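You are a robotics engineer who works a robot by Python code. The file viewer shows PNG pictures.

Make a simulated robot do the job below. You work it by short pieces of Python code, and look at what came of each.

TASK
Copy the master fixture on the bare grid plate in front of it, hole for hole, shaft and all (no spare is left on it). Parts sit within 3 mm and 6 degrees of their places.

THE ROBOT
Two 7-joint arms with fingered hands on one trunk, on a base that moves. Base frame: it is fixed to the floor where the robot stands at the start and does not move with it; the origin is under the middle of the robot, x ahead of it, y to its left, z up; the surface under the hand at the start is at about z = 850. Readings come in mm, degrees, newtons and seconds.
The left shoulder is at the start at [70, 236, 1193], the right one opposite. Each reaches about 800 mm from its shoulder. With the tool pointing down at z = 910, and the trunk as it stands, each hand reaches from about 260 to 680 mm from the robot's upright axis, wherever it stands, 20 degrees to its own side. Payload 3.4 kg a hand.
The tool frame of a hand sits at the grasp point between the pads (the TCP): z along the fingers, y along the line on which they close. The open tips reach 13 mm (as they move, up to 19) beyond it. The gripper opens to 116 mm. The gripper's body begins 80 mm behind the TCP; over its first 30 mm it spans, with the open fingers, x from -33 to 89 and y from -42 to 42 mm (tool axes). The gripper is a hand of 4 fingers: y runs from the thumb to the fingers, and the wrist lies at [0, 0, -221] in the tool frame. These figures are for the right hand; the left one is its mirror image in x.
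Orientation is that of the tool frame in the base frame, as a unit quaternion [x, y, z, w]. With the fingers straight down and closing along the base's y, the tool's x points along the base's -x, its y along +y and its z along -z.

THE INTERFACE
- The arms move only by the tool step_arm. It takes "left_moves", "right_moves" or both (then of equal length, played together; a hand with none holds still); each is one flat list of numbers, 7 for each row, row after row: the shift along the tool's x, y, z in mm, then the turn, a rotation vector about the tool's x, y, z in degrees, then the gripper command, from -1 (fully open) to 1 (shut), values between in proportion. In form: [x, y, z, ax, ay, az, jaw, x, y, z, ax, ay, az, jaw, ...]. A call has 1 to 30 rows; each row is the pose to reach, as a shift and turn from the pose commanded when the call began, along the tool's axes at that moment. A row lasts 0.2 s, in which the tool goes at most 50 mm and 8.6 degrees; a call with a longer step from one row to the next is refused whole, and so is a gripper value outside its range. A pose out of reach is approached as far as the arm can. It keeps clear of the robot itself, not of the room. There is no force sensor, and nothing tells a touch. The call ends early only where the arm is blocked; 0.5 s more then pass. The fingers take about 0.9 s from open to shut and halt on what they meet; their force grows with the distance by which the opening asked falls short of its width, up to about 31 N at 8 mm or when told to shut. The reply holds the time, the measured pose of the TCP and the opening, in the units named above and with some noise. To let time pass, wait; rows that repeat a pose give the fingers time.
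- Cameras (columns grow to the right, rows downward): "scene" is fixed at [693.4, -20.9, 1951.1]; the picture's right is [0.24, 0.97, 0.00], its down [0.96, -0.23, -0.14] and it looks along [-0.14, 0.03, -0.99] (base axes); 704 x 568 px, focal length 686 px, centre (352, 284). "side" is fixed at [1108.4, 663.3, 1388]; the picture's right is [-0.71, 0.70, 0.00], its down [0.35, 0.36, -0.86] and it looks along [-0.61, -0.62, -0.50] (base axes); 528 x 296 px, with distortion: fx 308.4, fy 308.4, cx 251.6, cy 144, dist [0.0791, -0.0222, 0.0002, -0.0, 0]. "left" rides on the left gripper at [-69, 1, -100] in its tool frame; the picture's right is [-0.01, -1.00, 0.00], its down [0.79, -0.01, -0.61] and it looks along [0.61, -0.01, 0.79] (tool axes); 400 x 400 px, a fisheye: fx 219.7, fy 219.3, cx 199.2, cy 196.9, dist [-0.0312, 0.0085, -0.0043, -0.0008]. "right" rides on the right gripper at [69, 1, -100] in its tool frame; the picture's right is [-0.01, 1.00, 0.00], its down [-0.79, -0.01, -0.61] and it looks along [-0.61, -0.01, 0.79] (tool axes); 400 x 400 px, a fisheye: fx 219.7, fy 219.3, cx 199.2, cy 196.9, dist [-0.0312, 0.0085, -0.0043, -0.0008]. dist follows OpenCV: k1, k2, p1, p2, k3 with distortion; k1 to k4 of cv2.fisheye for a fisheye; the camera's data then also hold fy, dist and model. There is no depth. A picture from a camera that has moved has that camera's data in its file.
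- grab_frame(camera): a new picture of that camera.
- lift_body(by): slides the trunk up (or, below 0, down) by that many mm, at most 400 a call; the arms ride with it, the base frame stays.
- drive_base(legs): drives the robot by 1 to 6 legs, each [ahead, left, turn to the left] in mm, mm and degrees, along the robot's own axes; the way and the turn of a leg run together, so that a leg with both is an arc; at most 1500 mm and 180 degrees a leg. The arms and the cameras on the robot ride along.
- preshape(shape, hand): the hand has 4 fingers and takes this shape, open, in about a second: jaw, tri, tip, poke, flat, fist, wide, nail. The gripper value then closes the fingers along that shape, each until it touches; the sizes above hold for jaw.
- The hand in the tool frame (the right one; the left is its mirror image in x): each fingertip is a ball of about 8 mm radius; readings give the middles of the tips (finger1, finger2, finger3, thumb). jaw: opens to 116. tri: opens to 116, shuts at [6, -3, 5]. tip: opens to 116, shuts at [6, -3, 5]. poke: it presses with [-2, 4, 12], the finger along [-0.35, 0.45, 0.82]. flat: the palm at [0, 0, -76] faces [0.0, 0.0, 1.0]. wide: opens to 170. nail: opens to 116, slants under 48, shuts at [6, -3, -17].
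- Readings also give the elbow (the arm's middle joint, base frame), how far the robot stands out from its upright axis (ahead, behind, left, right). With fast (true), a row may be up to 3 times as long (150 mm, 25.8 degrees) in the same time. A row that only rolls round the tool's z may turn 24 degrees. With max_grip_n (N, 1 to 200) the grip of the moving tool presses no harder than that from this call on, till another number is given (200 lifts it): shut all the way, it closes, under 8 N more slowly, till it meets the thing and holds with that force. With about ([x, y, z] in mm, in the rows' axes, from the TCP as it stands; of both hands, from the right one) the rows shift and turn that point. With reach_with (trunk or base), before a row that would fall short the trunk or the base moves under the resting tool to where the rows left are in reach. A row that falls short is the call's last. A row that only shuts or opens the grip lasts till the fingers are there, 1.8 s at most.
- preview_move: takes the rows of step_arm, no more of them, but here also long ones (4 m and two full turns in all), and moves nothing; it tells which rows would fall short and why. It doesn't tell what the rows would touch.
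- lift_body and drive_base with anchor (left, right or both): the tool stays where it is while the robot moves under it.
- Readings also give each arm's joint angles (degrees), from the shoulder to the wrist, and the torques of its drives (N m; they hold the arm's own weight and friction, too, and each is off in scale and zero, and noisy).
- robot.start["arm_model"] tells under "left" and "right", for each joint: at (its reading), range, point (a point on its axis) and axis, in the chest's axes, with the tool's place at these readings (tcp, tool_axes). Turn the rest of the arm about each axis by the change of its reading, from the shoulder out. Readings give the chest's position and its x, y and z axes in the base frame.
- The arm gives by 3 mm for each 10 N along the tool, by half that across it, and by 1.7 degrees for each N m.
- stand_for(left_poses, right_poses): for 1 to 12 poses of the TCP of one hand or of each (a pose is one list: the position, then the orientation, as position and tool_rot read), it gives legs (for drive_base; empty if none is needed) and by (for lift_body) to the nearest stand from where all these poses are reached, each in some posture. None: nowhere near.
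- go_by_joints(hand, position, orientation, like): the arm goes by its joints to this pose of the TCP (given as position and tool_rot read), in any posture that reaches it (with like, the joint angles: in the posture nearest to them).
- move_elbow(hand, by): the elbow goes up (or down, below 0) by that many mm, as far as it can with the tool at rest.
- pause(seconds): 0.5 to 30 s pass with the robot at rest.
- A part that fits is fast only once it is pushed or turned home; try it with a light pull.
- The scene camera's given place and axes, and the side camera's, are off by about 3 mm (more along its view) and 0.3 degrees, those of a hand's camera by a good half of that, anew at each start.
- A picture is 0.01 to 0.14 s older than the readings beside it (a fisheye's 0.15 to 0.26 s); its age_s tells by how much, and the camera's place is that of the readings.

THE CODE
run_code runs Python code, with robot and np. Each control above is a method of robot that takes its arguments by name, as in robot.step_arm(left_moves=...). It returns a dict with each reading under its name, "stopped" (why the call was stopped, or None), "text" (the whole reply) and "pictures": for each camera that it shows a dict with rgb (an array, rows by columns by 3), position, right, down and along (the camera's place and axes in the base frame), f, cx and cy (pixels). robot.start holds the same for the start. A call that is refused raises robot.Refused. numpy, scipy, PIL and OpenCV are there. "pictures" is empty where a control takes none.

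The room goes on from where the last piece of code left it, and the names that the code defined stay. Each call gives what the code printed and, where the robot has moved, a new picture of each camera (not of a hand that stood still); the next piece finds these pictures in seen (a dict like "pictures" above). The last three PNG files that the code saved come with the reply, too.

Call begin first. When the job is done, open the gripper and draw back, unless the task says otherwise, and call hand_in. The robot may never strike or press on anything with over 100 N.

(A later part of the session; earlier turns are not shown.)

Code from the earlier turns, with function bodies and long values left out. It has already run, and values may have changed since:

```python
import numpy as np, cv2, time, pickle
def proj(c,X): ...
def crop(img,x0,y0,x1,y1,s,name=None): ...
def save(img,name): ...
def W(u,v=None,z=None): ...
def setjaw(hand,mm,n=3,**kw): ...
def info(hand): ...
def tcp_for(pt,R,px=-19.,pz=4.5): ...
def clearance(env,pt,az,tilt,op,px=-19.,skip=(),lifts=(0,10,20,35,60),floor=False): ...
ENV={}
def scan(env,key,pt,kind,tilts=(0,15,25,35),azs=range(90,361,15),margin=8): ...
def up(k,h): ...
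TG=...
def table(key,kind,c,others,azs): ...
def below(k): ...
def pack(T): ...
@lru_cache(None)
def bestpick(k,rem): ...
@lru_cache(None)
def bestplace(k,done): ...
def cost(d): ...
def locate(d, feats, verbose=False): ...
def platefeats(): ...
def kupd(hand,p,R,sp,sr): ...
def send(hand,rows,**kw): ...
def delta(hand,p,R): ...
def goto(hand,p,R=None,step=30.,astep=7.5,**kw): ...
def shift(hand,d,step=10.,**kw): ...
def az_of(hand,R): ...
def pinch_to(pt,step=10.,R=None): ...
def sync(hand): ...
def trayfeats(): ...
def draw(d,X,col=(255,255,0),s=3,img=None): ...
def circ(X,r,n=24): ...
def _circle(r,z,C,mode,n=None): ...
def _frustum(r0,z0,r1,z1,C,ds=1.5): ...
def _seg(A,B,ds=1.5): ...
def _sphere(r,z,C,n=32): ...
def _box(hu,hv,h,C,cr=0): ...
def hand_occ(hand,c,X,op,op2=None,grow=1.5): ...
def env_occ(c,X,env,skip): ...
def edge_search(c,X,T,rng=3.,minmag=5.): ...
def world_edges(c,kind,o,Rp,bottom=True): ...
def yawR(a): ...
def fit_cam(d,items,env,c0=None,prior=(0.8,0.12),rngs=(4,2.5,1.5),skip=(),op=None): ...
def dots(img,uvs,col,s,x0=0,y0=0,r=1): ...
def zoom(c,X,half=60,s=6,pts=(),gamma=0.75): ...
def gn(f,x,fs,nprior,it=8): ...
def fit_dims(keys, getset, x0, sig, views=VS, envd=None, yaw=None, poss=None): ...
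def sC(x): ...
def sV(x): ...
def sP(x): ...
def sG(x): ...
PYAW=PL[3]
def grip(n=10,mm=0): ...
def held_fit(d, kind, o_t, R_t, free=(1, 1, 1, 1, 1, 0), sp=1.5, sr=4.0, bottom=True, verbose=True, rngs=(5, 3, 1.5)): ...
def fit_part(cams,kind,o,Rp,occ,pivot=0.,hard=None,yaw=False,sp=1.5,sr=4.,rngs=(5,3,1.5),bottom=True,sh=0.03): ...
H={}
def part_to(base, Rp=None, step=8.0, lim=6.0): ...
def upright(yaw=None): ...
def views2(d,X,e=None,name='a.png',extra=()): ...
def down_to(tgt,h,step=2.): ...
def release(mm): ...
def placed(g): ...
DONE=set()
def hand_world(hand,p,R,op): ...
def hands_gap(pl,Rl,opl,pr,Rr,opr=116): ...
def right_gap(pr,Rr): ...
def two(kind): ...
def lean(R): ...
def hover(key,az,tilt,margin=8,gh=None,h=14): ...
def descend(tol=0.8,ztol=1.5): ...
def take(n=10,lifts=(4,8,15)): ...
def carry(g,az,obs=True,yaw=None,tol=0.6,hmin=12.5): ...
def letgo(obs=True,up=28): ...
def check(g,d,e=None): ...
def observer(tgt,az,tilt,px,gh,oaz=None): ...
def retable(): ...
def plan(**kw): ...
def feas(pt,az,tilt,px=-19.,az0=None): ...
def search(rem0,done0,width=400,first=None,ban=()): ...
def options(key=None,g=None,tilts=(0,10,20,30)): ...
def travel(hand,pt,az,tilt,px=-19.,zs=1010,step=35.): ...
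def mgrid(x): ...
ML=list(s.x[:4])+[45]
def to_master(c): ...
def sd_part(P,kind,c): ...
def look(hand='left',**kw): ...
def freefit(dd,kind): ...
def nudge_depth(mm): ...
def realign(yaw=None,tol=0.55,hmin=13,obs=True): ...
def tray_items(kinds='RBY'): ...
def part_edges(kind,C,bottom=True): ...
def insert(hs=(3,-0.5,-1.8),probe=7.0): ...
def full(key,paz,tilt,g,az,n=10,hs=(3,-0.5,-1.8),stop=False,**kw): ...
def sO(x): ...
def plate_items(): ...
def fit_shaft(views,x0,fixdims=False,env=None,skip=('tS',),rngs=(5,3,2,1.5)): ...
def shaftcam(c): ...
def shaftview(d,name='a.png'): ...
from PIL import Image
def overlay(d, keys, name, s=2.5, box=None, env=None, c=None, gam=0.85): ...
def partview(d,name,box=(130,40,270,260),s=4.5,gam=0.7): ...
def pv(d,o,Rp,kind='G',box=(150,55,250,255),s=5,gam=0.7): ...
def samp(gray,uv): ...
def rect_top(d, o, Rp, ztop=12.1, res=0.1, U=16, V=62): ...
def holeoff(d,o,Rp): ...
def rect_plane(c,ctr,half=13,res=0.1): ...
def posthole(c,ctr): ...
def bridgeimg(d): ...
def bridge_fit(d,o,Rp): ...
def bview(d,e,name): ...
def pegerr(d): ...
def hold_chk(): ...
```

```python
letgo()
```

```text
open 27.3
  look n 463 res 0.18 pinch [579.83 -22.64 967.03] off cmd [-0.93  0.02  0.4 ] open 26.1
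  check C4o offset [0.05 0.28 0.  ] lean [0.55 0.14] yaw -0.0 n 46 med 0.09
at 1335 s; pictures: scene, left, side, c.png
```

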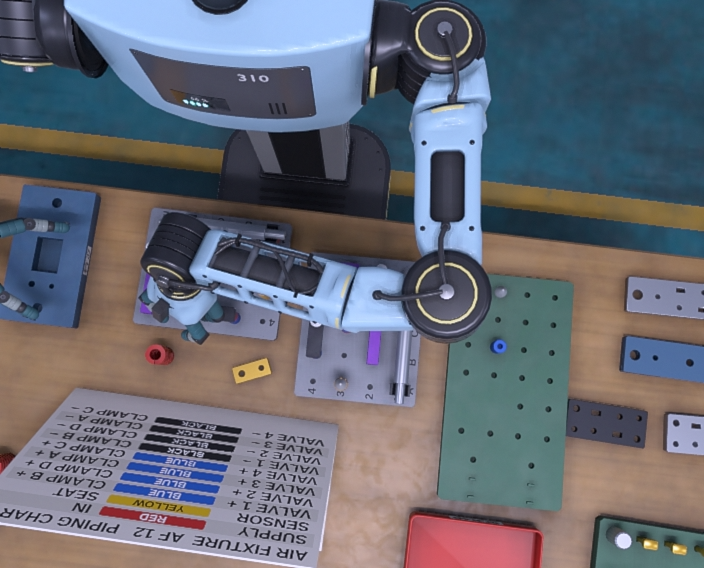

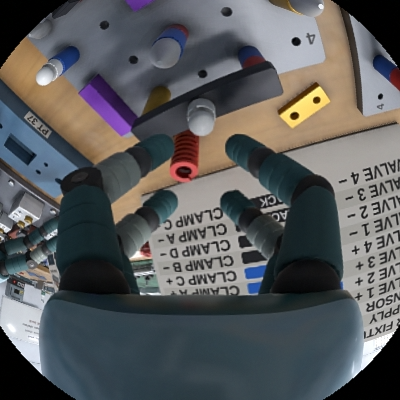

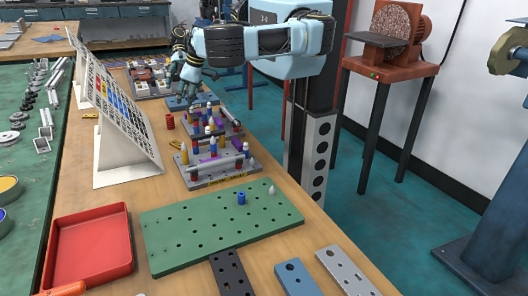

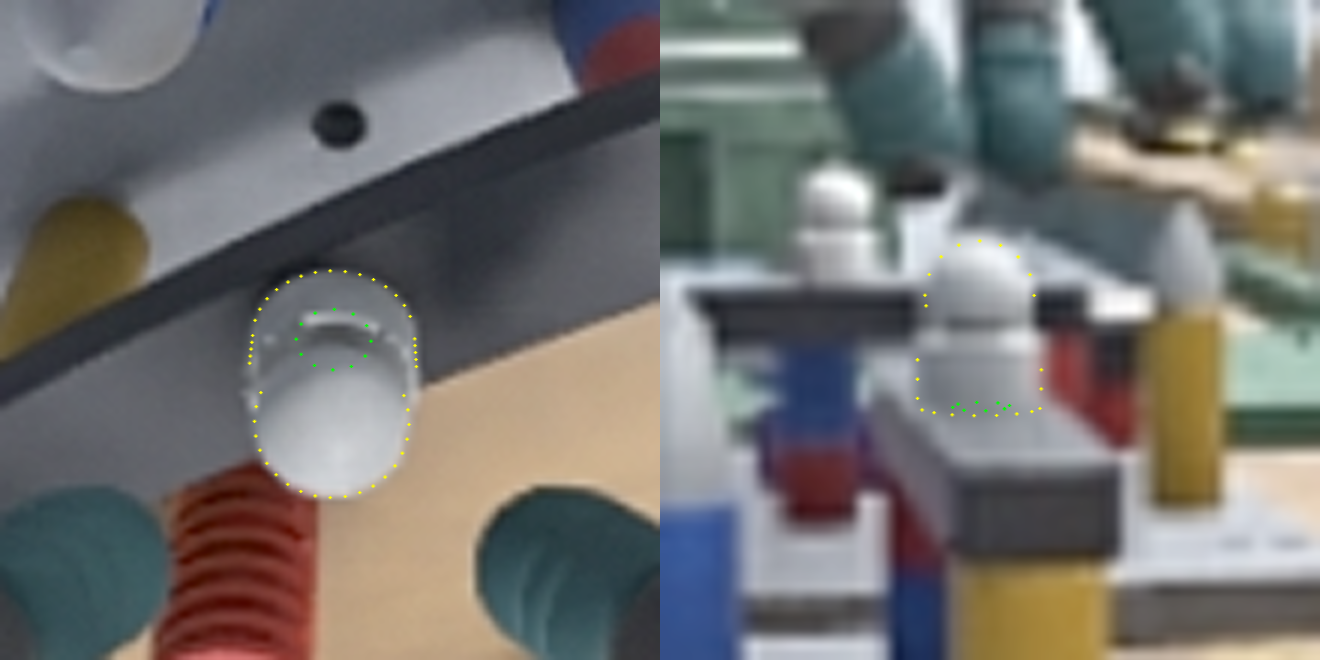

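```python
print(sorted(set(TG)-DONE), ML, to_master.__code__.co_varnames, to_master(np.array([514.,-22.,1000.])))
shift('left',(0,0,45),step=10)
setjaw('left',100)
SV={}
def survey(name,pt,az,tilt):
    travel('left',np.array(pt,float),az,tilt,px=0.0,zs=1020)
    d=look('left'); SV[name]=d; return d
pc=np.array([510.,-30.,1000.])
print(feas(pc,269,0,px=0.0),feas(to_master(pc),179,0,px=0.0))
survey('c1',pc,269,0)
survey('m1',to_master(pc),179,0)
def big(d,s=2.2): 
    return np.array(crop((255*(d['cp']['rgb']/255.0)**0.85).astype(np.uint8),40,0,360,300,s))
save(np.hstack([big(SV['c1'],2.6),big(SV['m1'],2.6)]),'a.png')
```

```text
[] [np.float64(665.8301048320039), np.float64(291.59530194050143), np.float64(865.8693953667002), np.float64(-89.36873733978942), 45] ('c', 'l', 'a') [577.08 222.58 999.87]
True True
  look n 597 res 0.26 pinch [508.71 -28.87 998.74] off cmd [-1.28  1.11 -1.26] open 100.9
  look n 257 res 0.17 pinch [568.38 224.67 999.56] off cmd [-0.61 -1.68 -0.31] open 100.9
at 1351 s; pictures: scene, left, side, a.png
```

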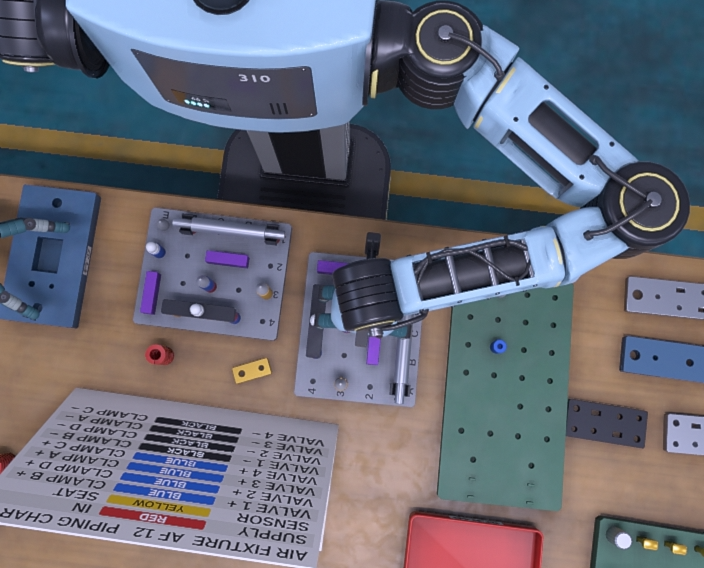

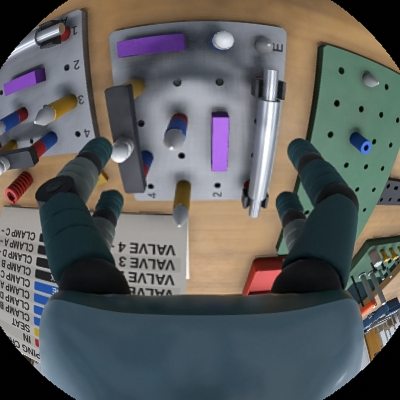

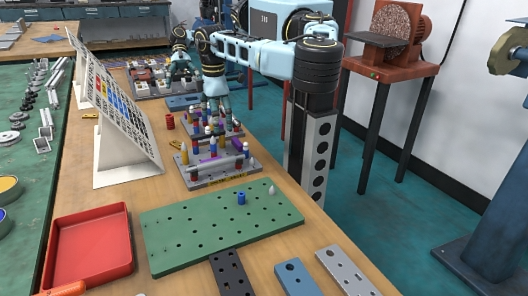

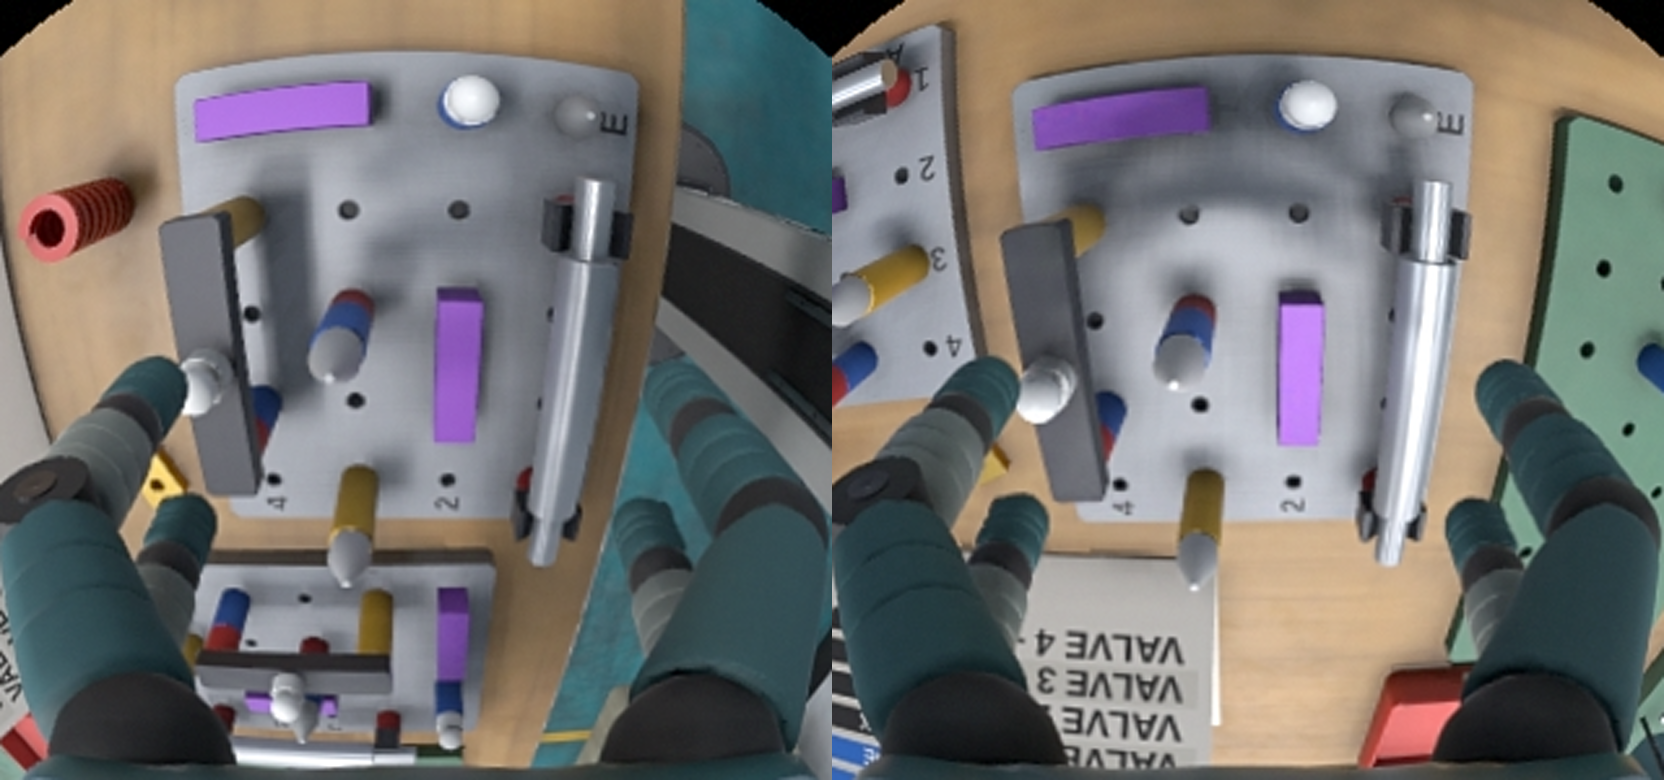

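```python
best=None
for pc,az,tilt in [((490,-45,985),220,30),((500,-45,990),225,25),((500,-40,990),230,20)]:
    pc=np.array(pc,float)
    f=(feas(to_master(pc),az-90,tilt,px=0.0),feas(pc,az,tilt,px=0.0))
    cl=(clearance(ENV,to_master(pc),az-90,tilt,100,px=0.0),clearance(ENV,pc,az,tilt,100,px=0.0))
    print(pc,az,tilt,f,cl)
    if all(f) and min(cl[0][0],cl[1][0])>20 and best is None: best=(pc,az,tilt)
pc,az,tilt=best
survey('m2',to_master(pc),az-90,tilt)
survey('c2',pc,az,tilt)
def big(d,s=2.6,box=(40,0,360,260)): 
    return np.array(crop((255*(d['cp']['rgb']/255.0)**0.85).astype(np.uint8),*box,s))
save(np.hstack([big(SV['c2']),big(SV['m2'])]),'a.png')
```

```text
[490. -45. 985.] 220 30 (False, True) ((np.float64(52.72388908583021), 'mE2o'), (np.float64(53.33429325297516), 'pE2o'))
[500. -45. 990.] 225 25 (False, True) ((np.float64(60.970253026926684), 'mshaft'), (np.float64(60.970253026926684), 'pshaft'))
[500. -40. 990.] 230 20 (False, True) ((np.float64(55.70393750402586), 'mC4o'), (np.float64(54.655430877799276), 'pC4o'))
Traceback (most recent call last):
  File "code125", line 8, in <module>
    pc,az,tilt=best
    ^^^^^^^^^^
TypeError: cannot unpack non-iterable NoneType object
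at 1351 s; pictures: scene, side
```

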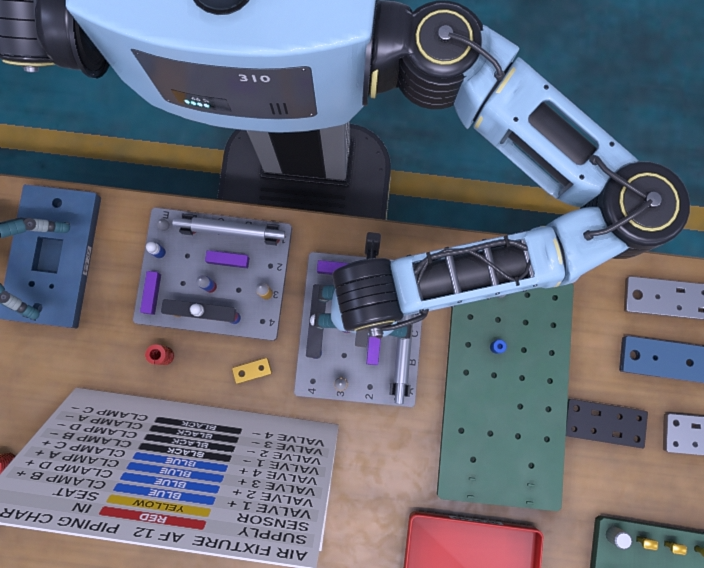

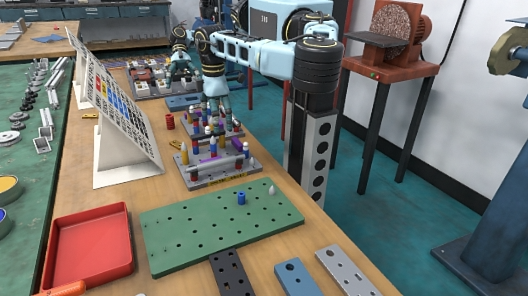

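```python
def overlay2(d,pref,box,s,c=None):
    c=c or d['cp']
    im=crop((255*(c['rgb']/255.0)**0.8).astype(np.uint8),*box,s)
    for g,(kind,pos,_) in TG.items():
        pos=np.array(pos,float)+([0,0,10] if kind=='S' else 0); yaw=PYAW-(90 if kind=='Pu' else 0)
        if pref=='m': pos=to_master(pos); yaw+=ML[3]-PYAW
        X=world_edges(c,'P' if kind=='Pu' else kind,W(*pos),yawR(yaw)); X=X[0] if isinstance(X,tuple) else X
        o=dots(im,proj(c,X[::2]),(0,255,0),s,box[0],box[1]); im=im if o is None else o
    return np.array(im)
cands={'m3':((580,130,985),270,20),'c3':((530,70,985),115,10)}
for k,(pt,az,tilt) in cands.items():
    print(k,feas(np.array(pt,float),az,tilt,px=0.0),clearance(ENV,np.array(pt,float),az,tilt,100,px=0.0))
survey('c3',*cands['c3'])
save(overlay2(SV['c3'],'p',(70,30,330,250),5),'a.png')
```

```text
m3 True (np.float64(50.33873401657801), 'pA3c')
c3 True (np.float64(42.196297202473204), 'mC4o')
  look n 595 res 0.24 pinch [529.86  70.11 982.54] off cmd [-0.13  0.12 -2.46] open 100.9
at 1356 s; pictures: scene, left, side, a.png
```

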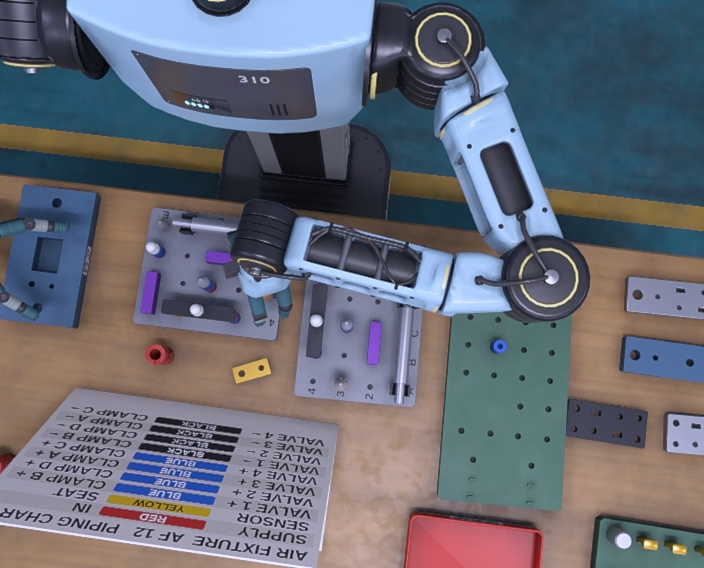

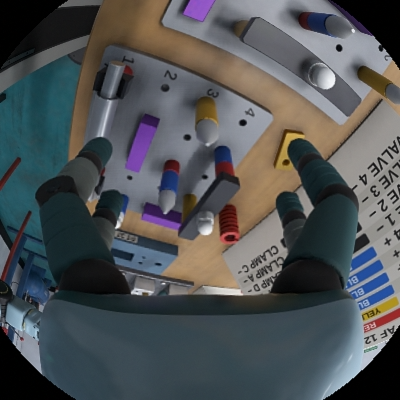

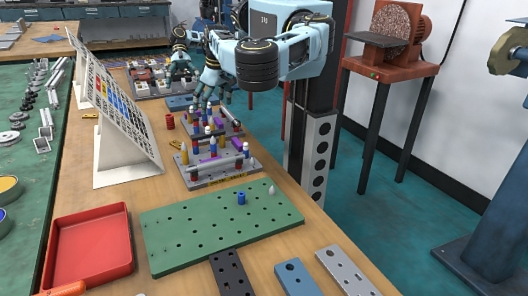

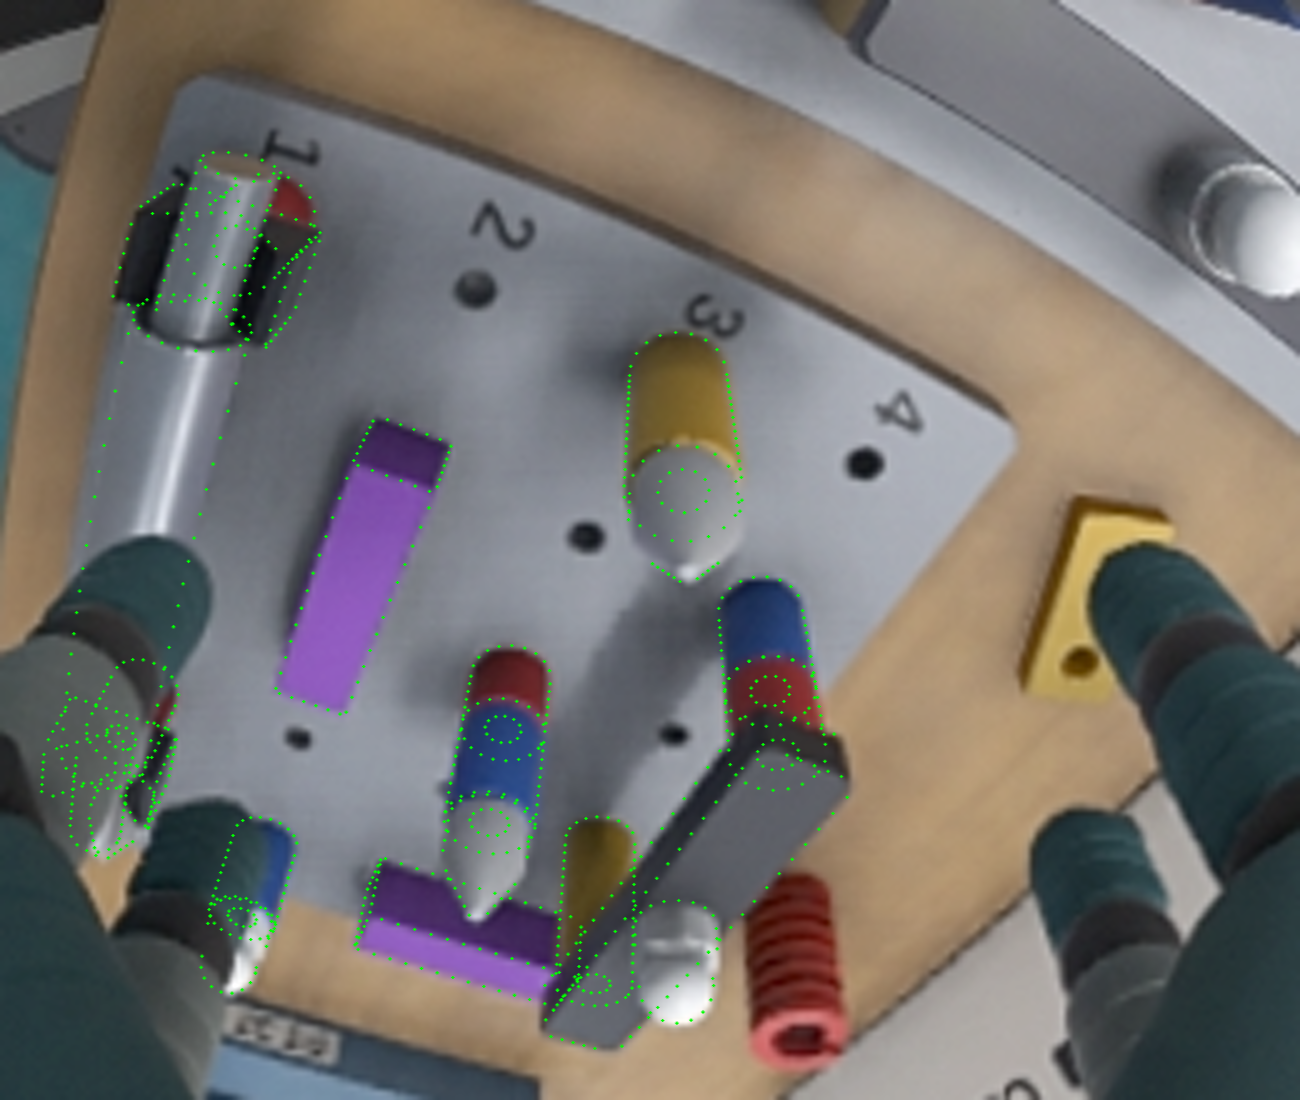

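```python
survey('m3',*cands['m3'])
save(overlay2(SV['m3'],'m',(70,30,330,250),5),'a.png')
e=look('right')
save(np.ascontiguousarray(overlay2(e,'p',(160,95,335,215),8)[::-1,::-1]),'b.png')
```

```text
look n 143 res 0.24 pinch [578.82 130.47 984.44] off cmd [-1.18  0.46 -0.57] open 100.9
at 1365 s; pictures: scene, left, side, a.png, b.png
```

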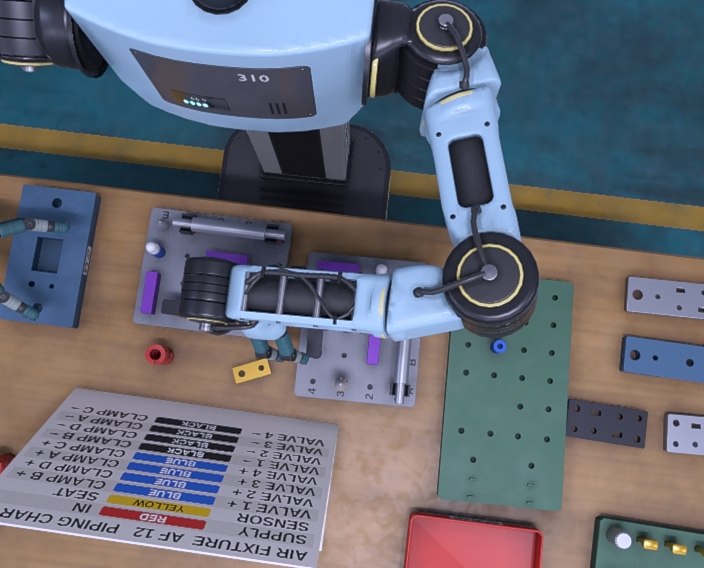

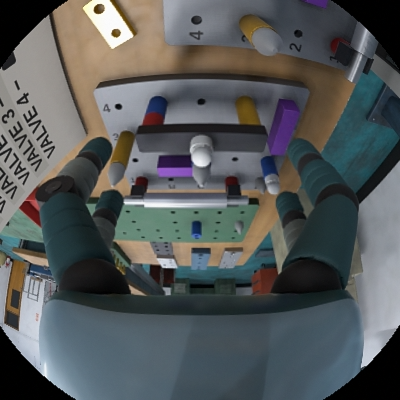

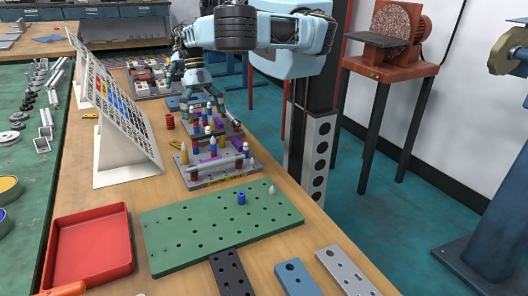

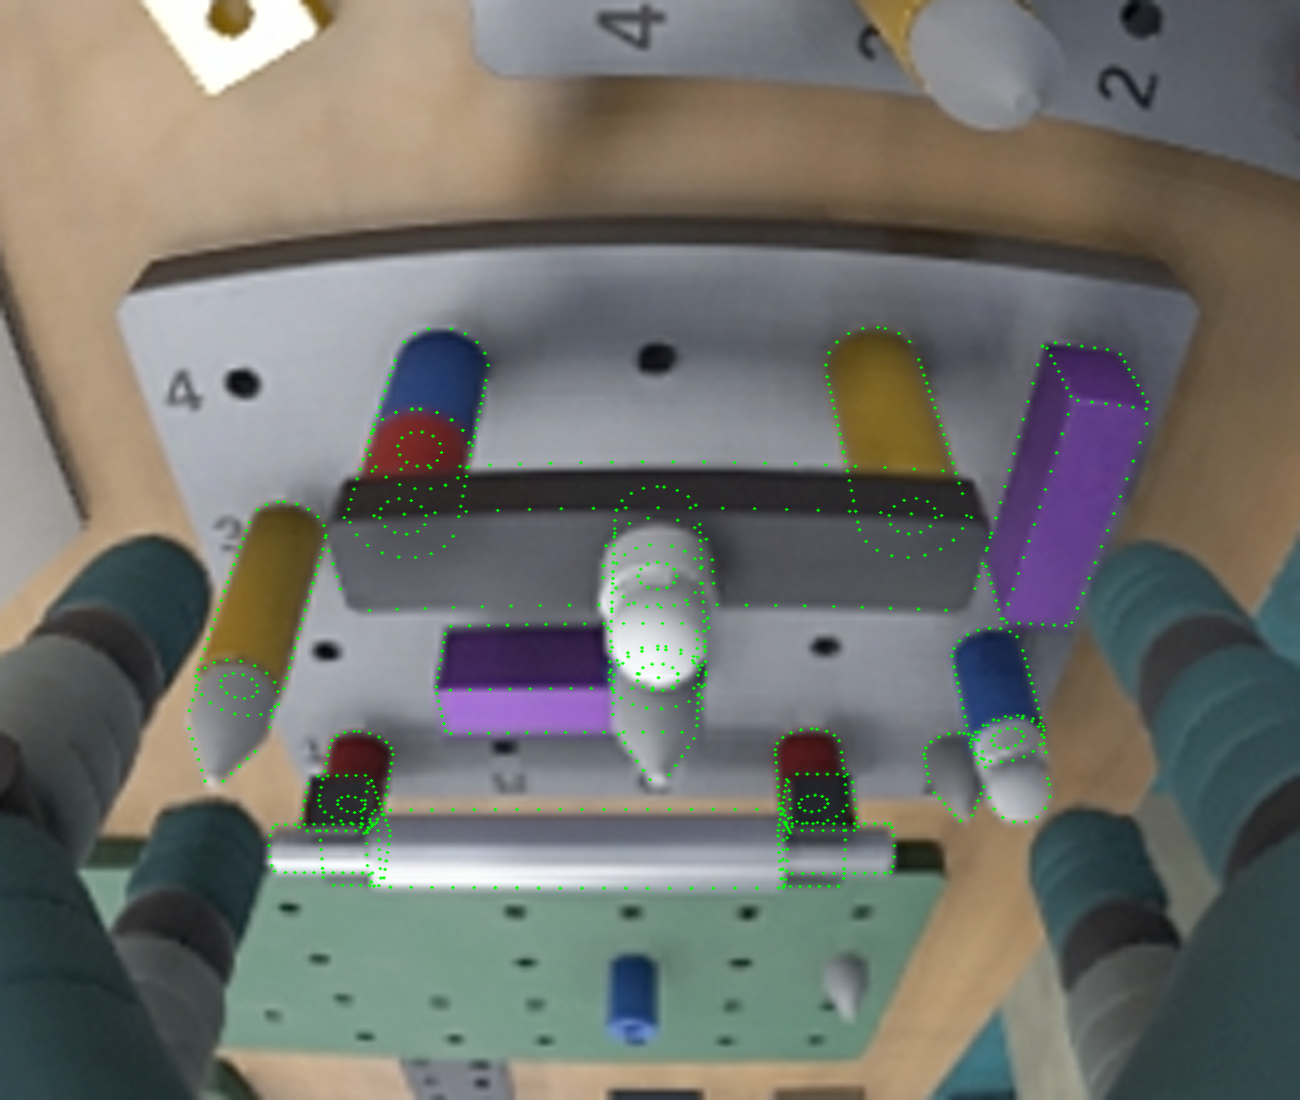

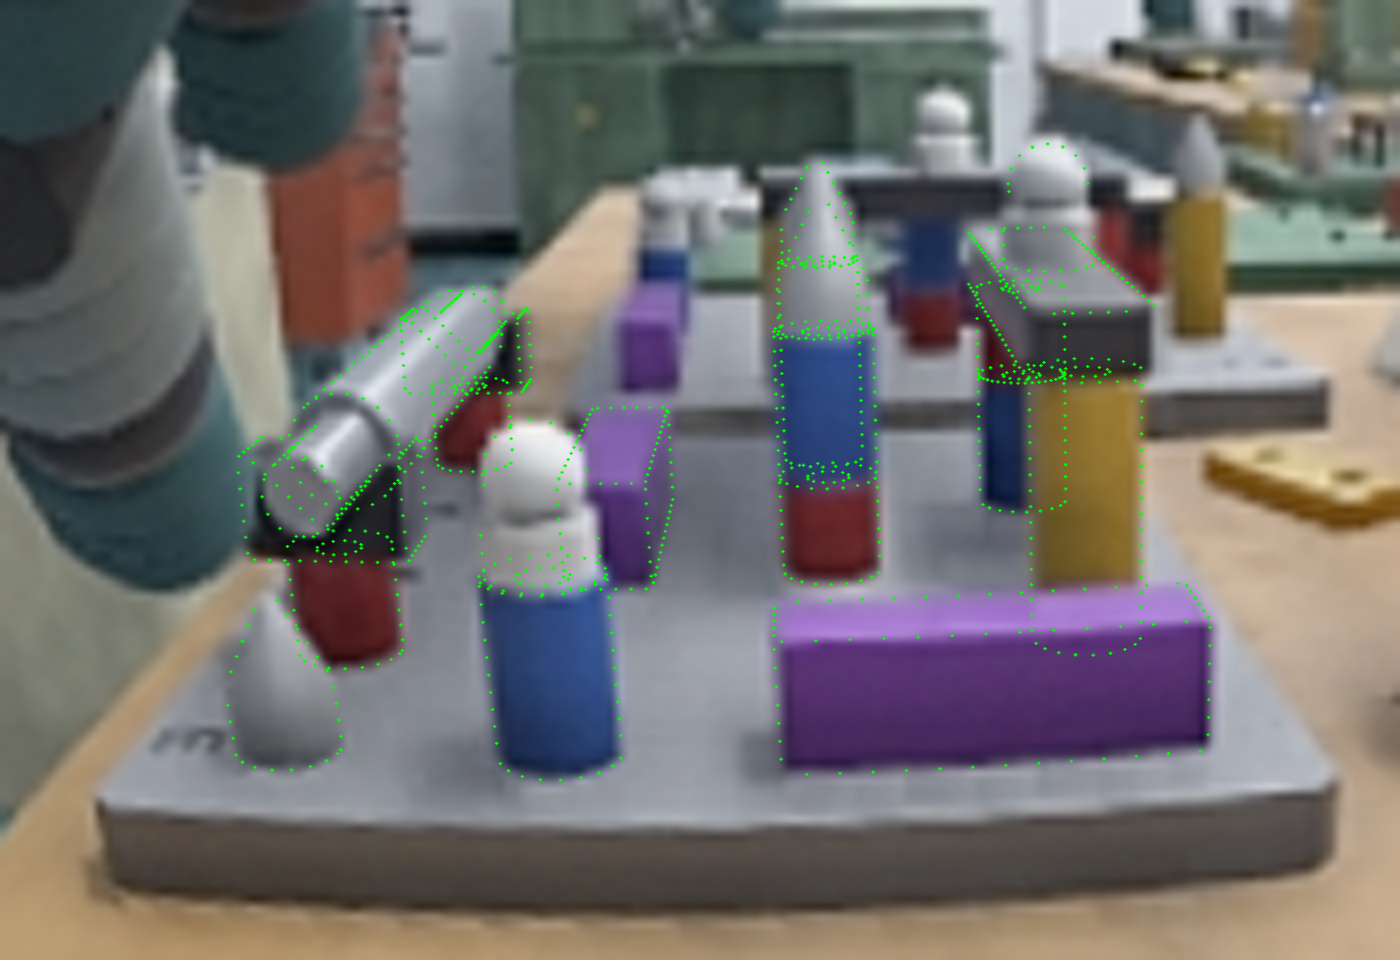

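```python
travel('left',np.array([560.,250.,1030.]),230,0,px=0.0,zs=1030)
setjaw('left',116)
r=robot.lift_body(by=100); print(r['stopped'])
r=robot.drive_base(legs=[[-200,0,0]]); print(r['stopped']); print(r['text'][:900])
robot.pause(seconds=2)
a=robot.start['pictures']['scene']['rgb']; b=robot.grab_frame(camera='scene')['pictures']['scene']['rgb']
save(np.hstack([a,b]),'a.png')
a2=robot.start['pictures']['side']['rgb']; b2=robot.grab_frame(camera='side')['pictures']['side']['rgb']
save(np.array(Image.fromarray(np.vstack([a2,b2])).resize((1056,1184),Image.LANCZOS)),'b.png')
save(np.array(crop(b,120,190,590,520,3)),'c.png')
```

```text
None
None
time: 1374.4
left_position: [424.4, 108.3, 1134.8]
left_tool_rot: [0.966, 0.258, 0.0, -0.003]
left_opening: 116.0
left_shape: jaw
left_fingertips: [[-18.8, 66.3, 4.8], [19.1, 66.1, 5.2], [18.5, -66.7, 5.1], [-18.4, -66.7, 5.3]]
left_joint angles: [104.8, 66.7, -97.7, 134.8, 98.3, -90.4, 27.6]
left_joint torques: [8.59, -0.37, 5.48, 0.27, 0.26, -0.04, -0.01]
left_elbow: [384.1, 410.7, 1350.8]
right_position: [239.8, -354.8, 1064.6]
right_tool_rot: [-0.457, 0.791, 0.203, 0.352]
right_opening: 115.9
right_shape: jaw
right_fingertips: [[19.3, 65.9, 4.9], [-19.3, 66.0, 5.7], [-18.9, -66.2, 5.2], [19.5, -65.9, 5.2]]
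right_joint angles: [-32.1, 47.7, 34.0, 121.6, 102.9, -88.4, -161.3]
right_joint torques: [1.14, 6.85, 4.26, 2.63, 0.58, 0.0, -0.17]
right_elbow: [-129.0, -388.4, 1162.1]
trunk travel left (down, up): [-828.0, 112.0]
robot x, y, heading: [29.5, 30.3, -20.1]
stands out: [420.0, 263.
at 1376 s; pictures: scene, right, left, side, a.png, b.png, c.png
```

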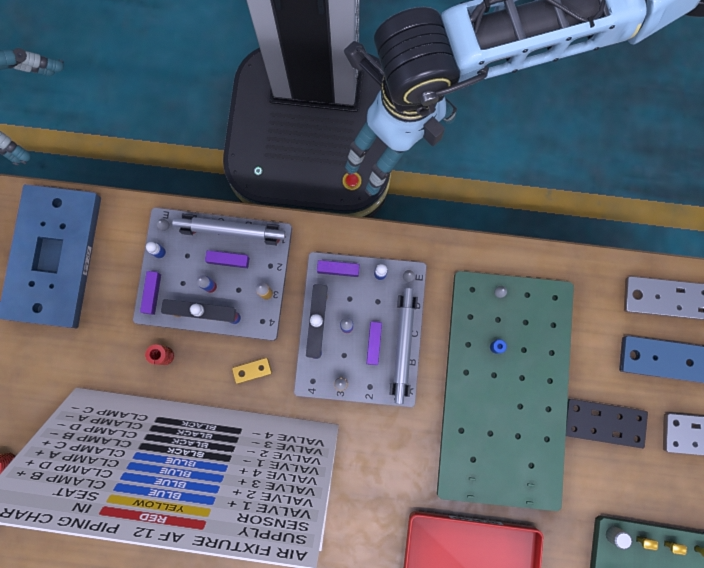

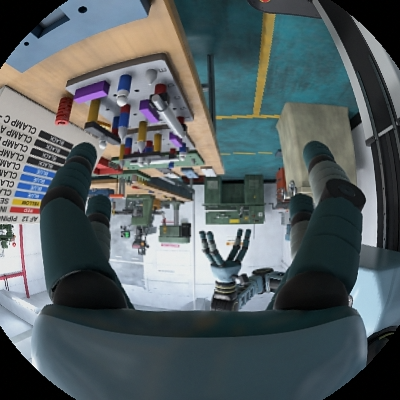

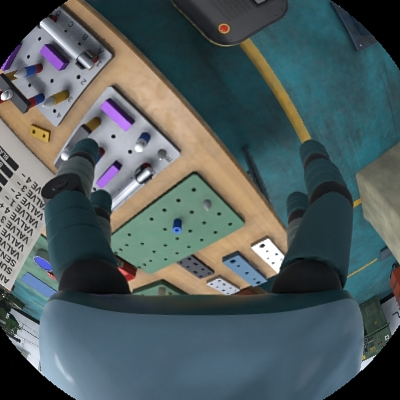

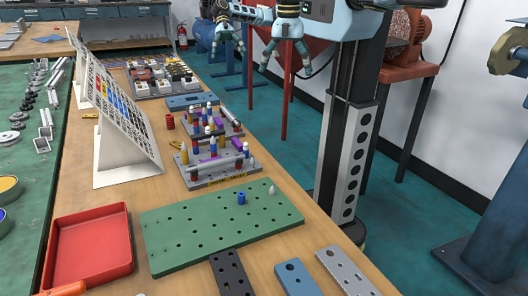

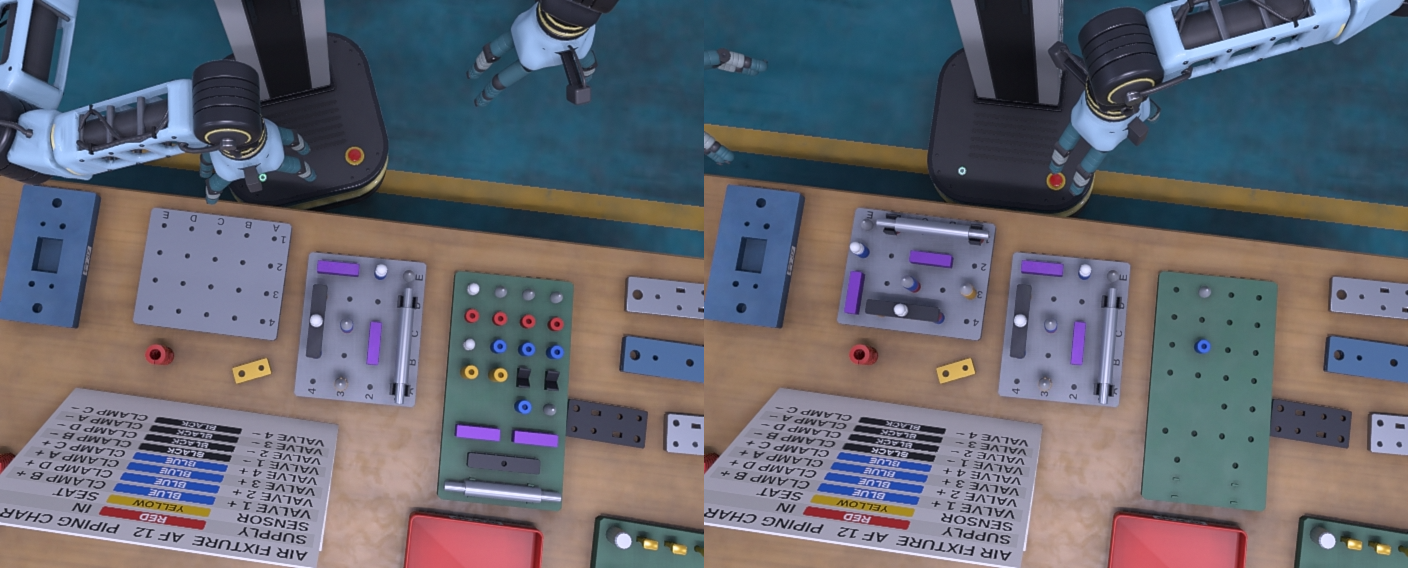

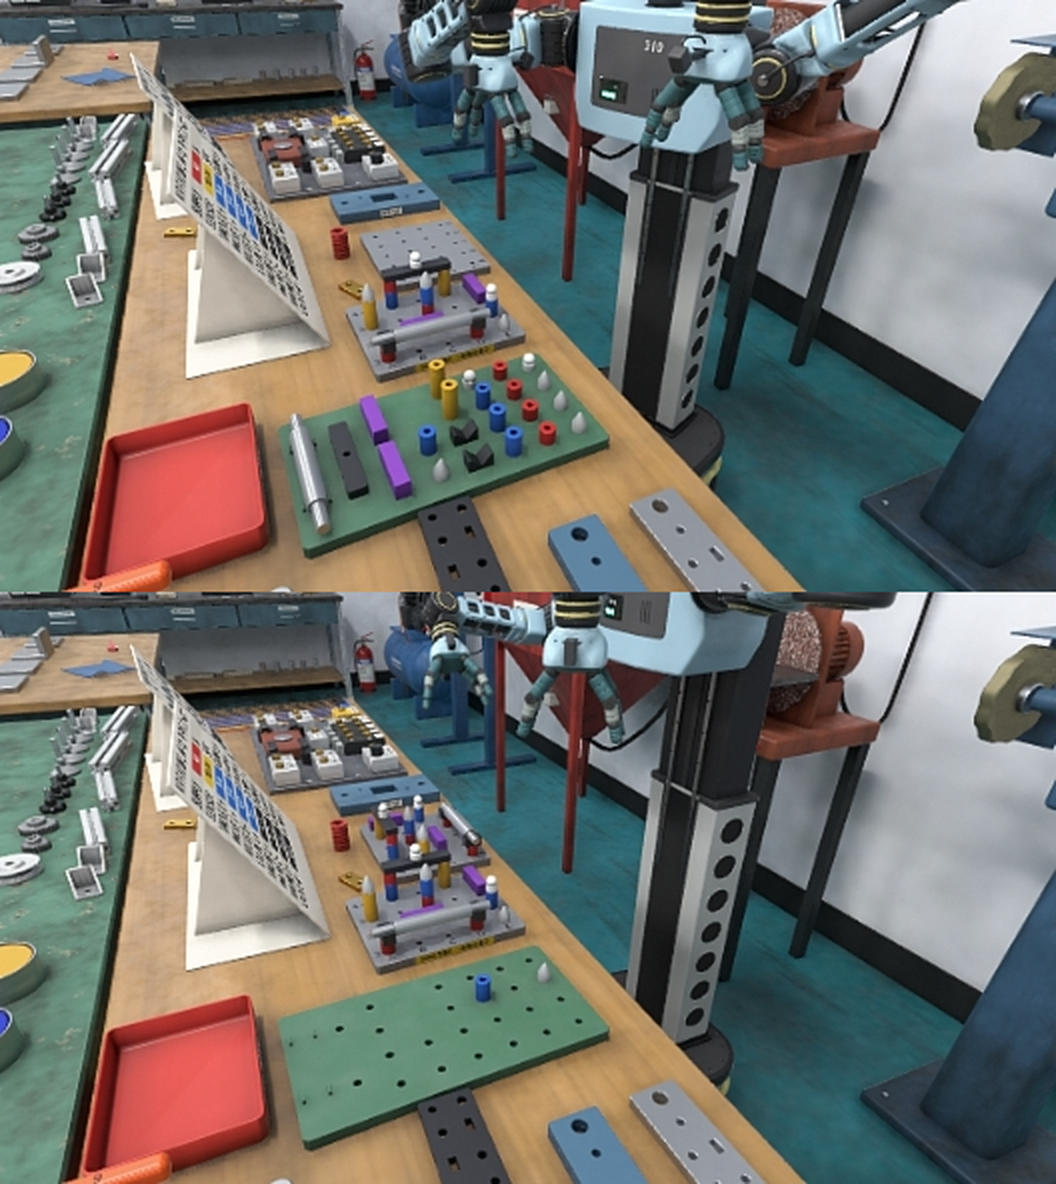

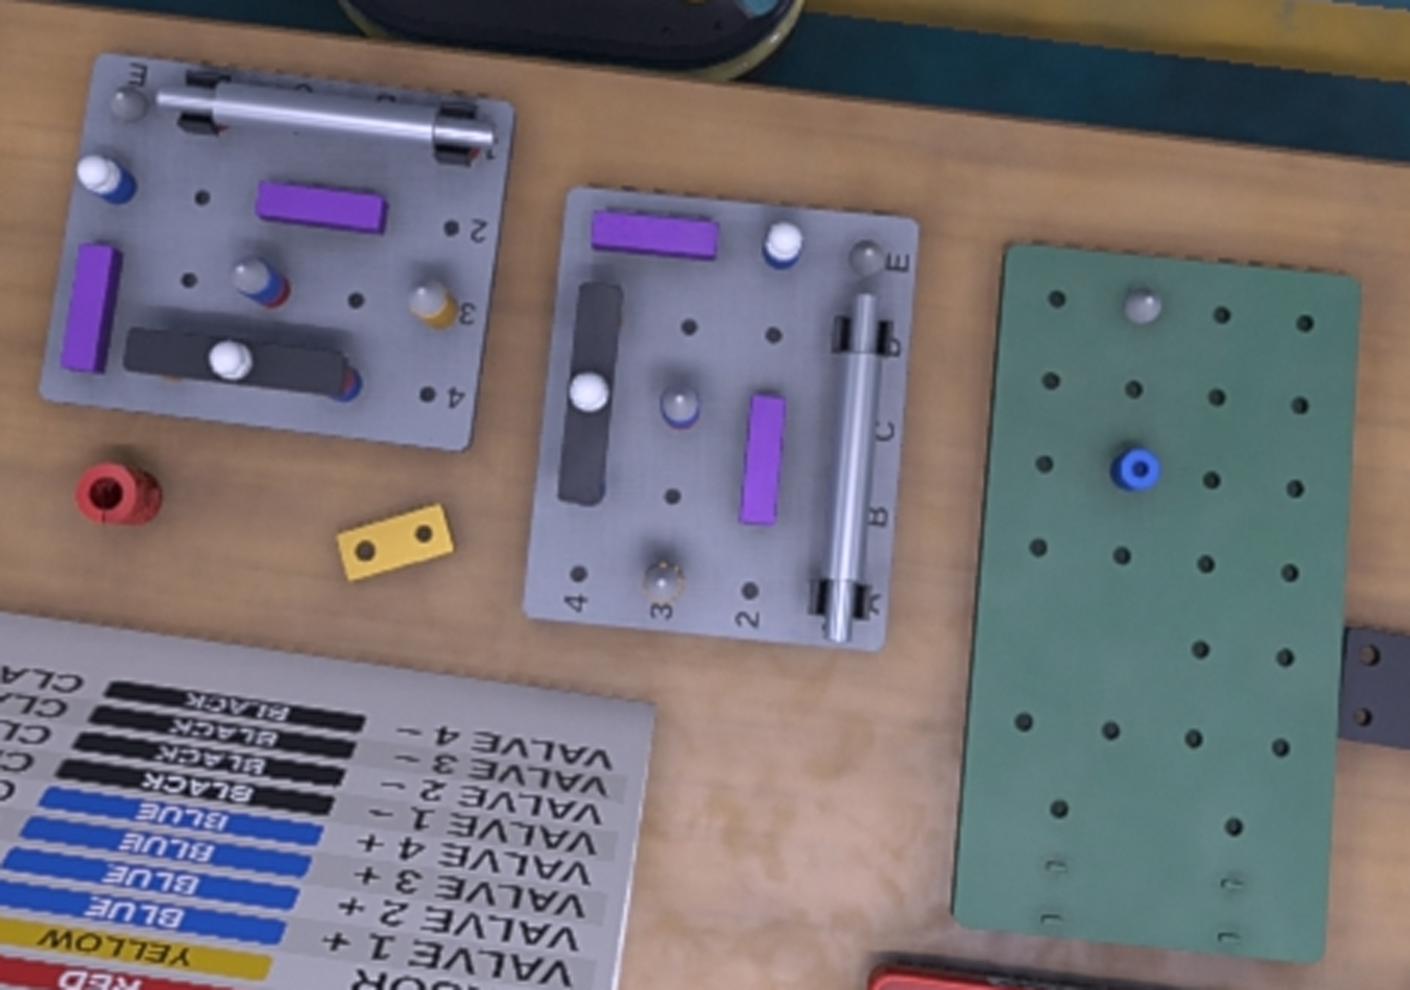

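Request:
hand_in()

```text
Handed in.
```

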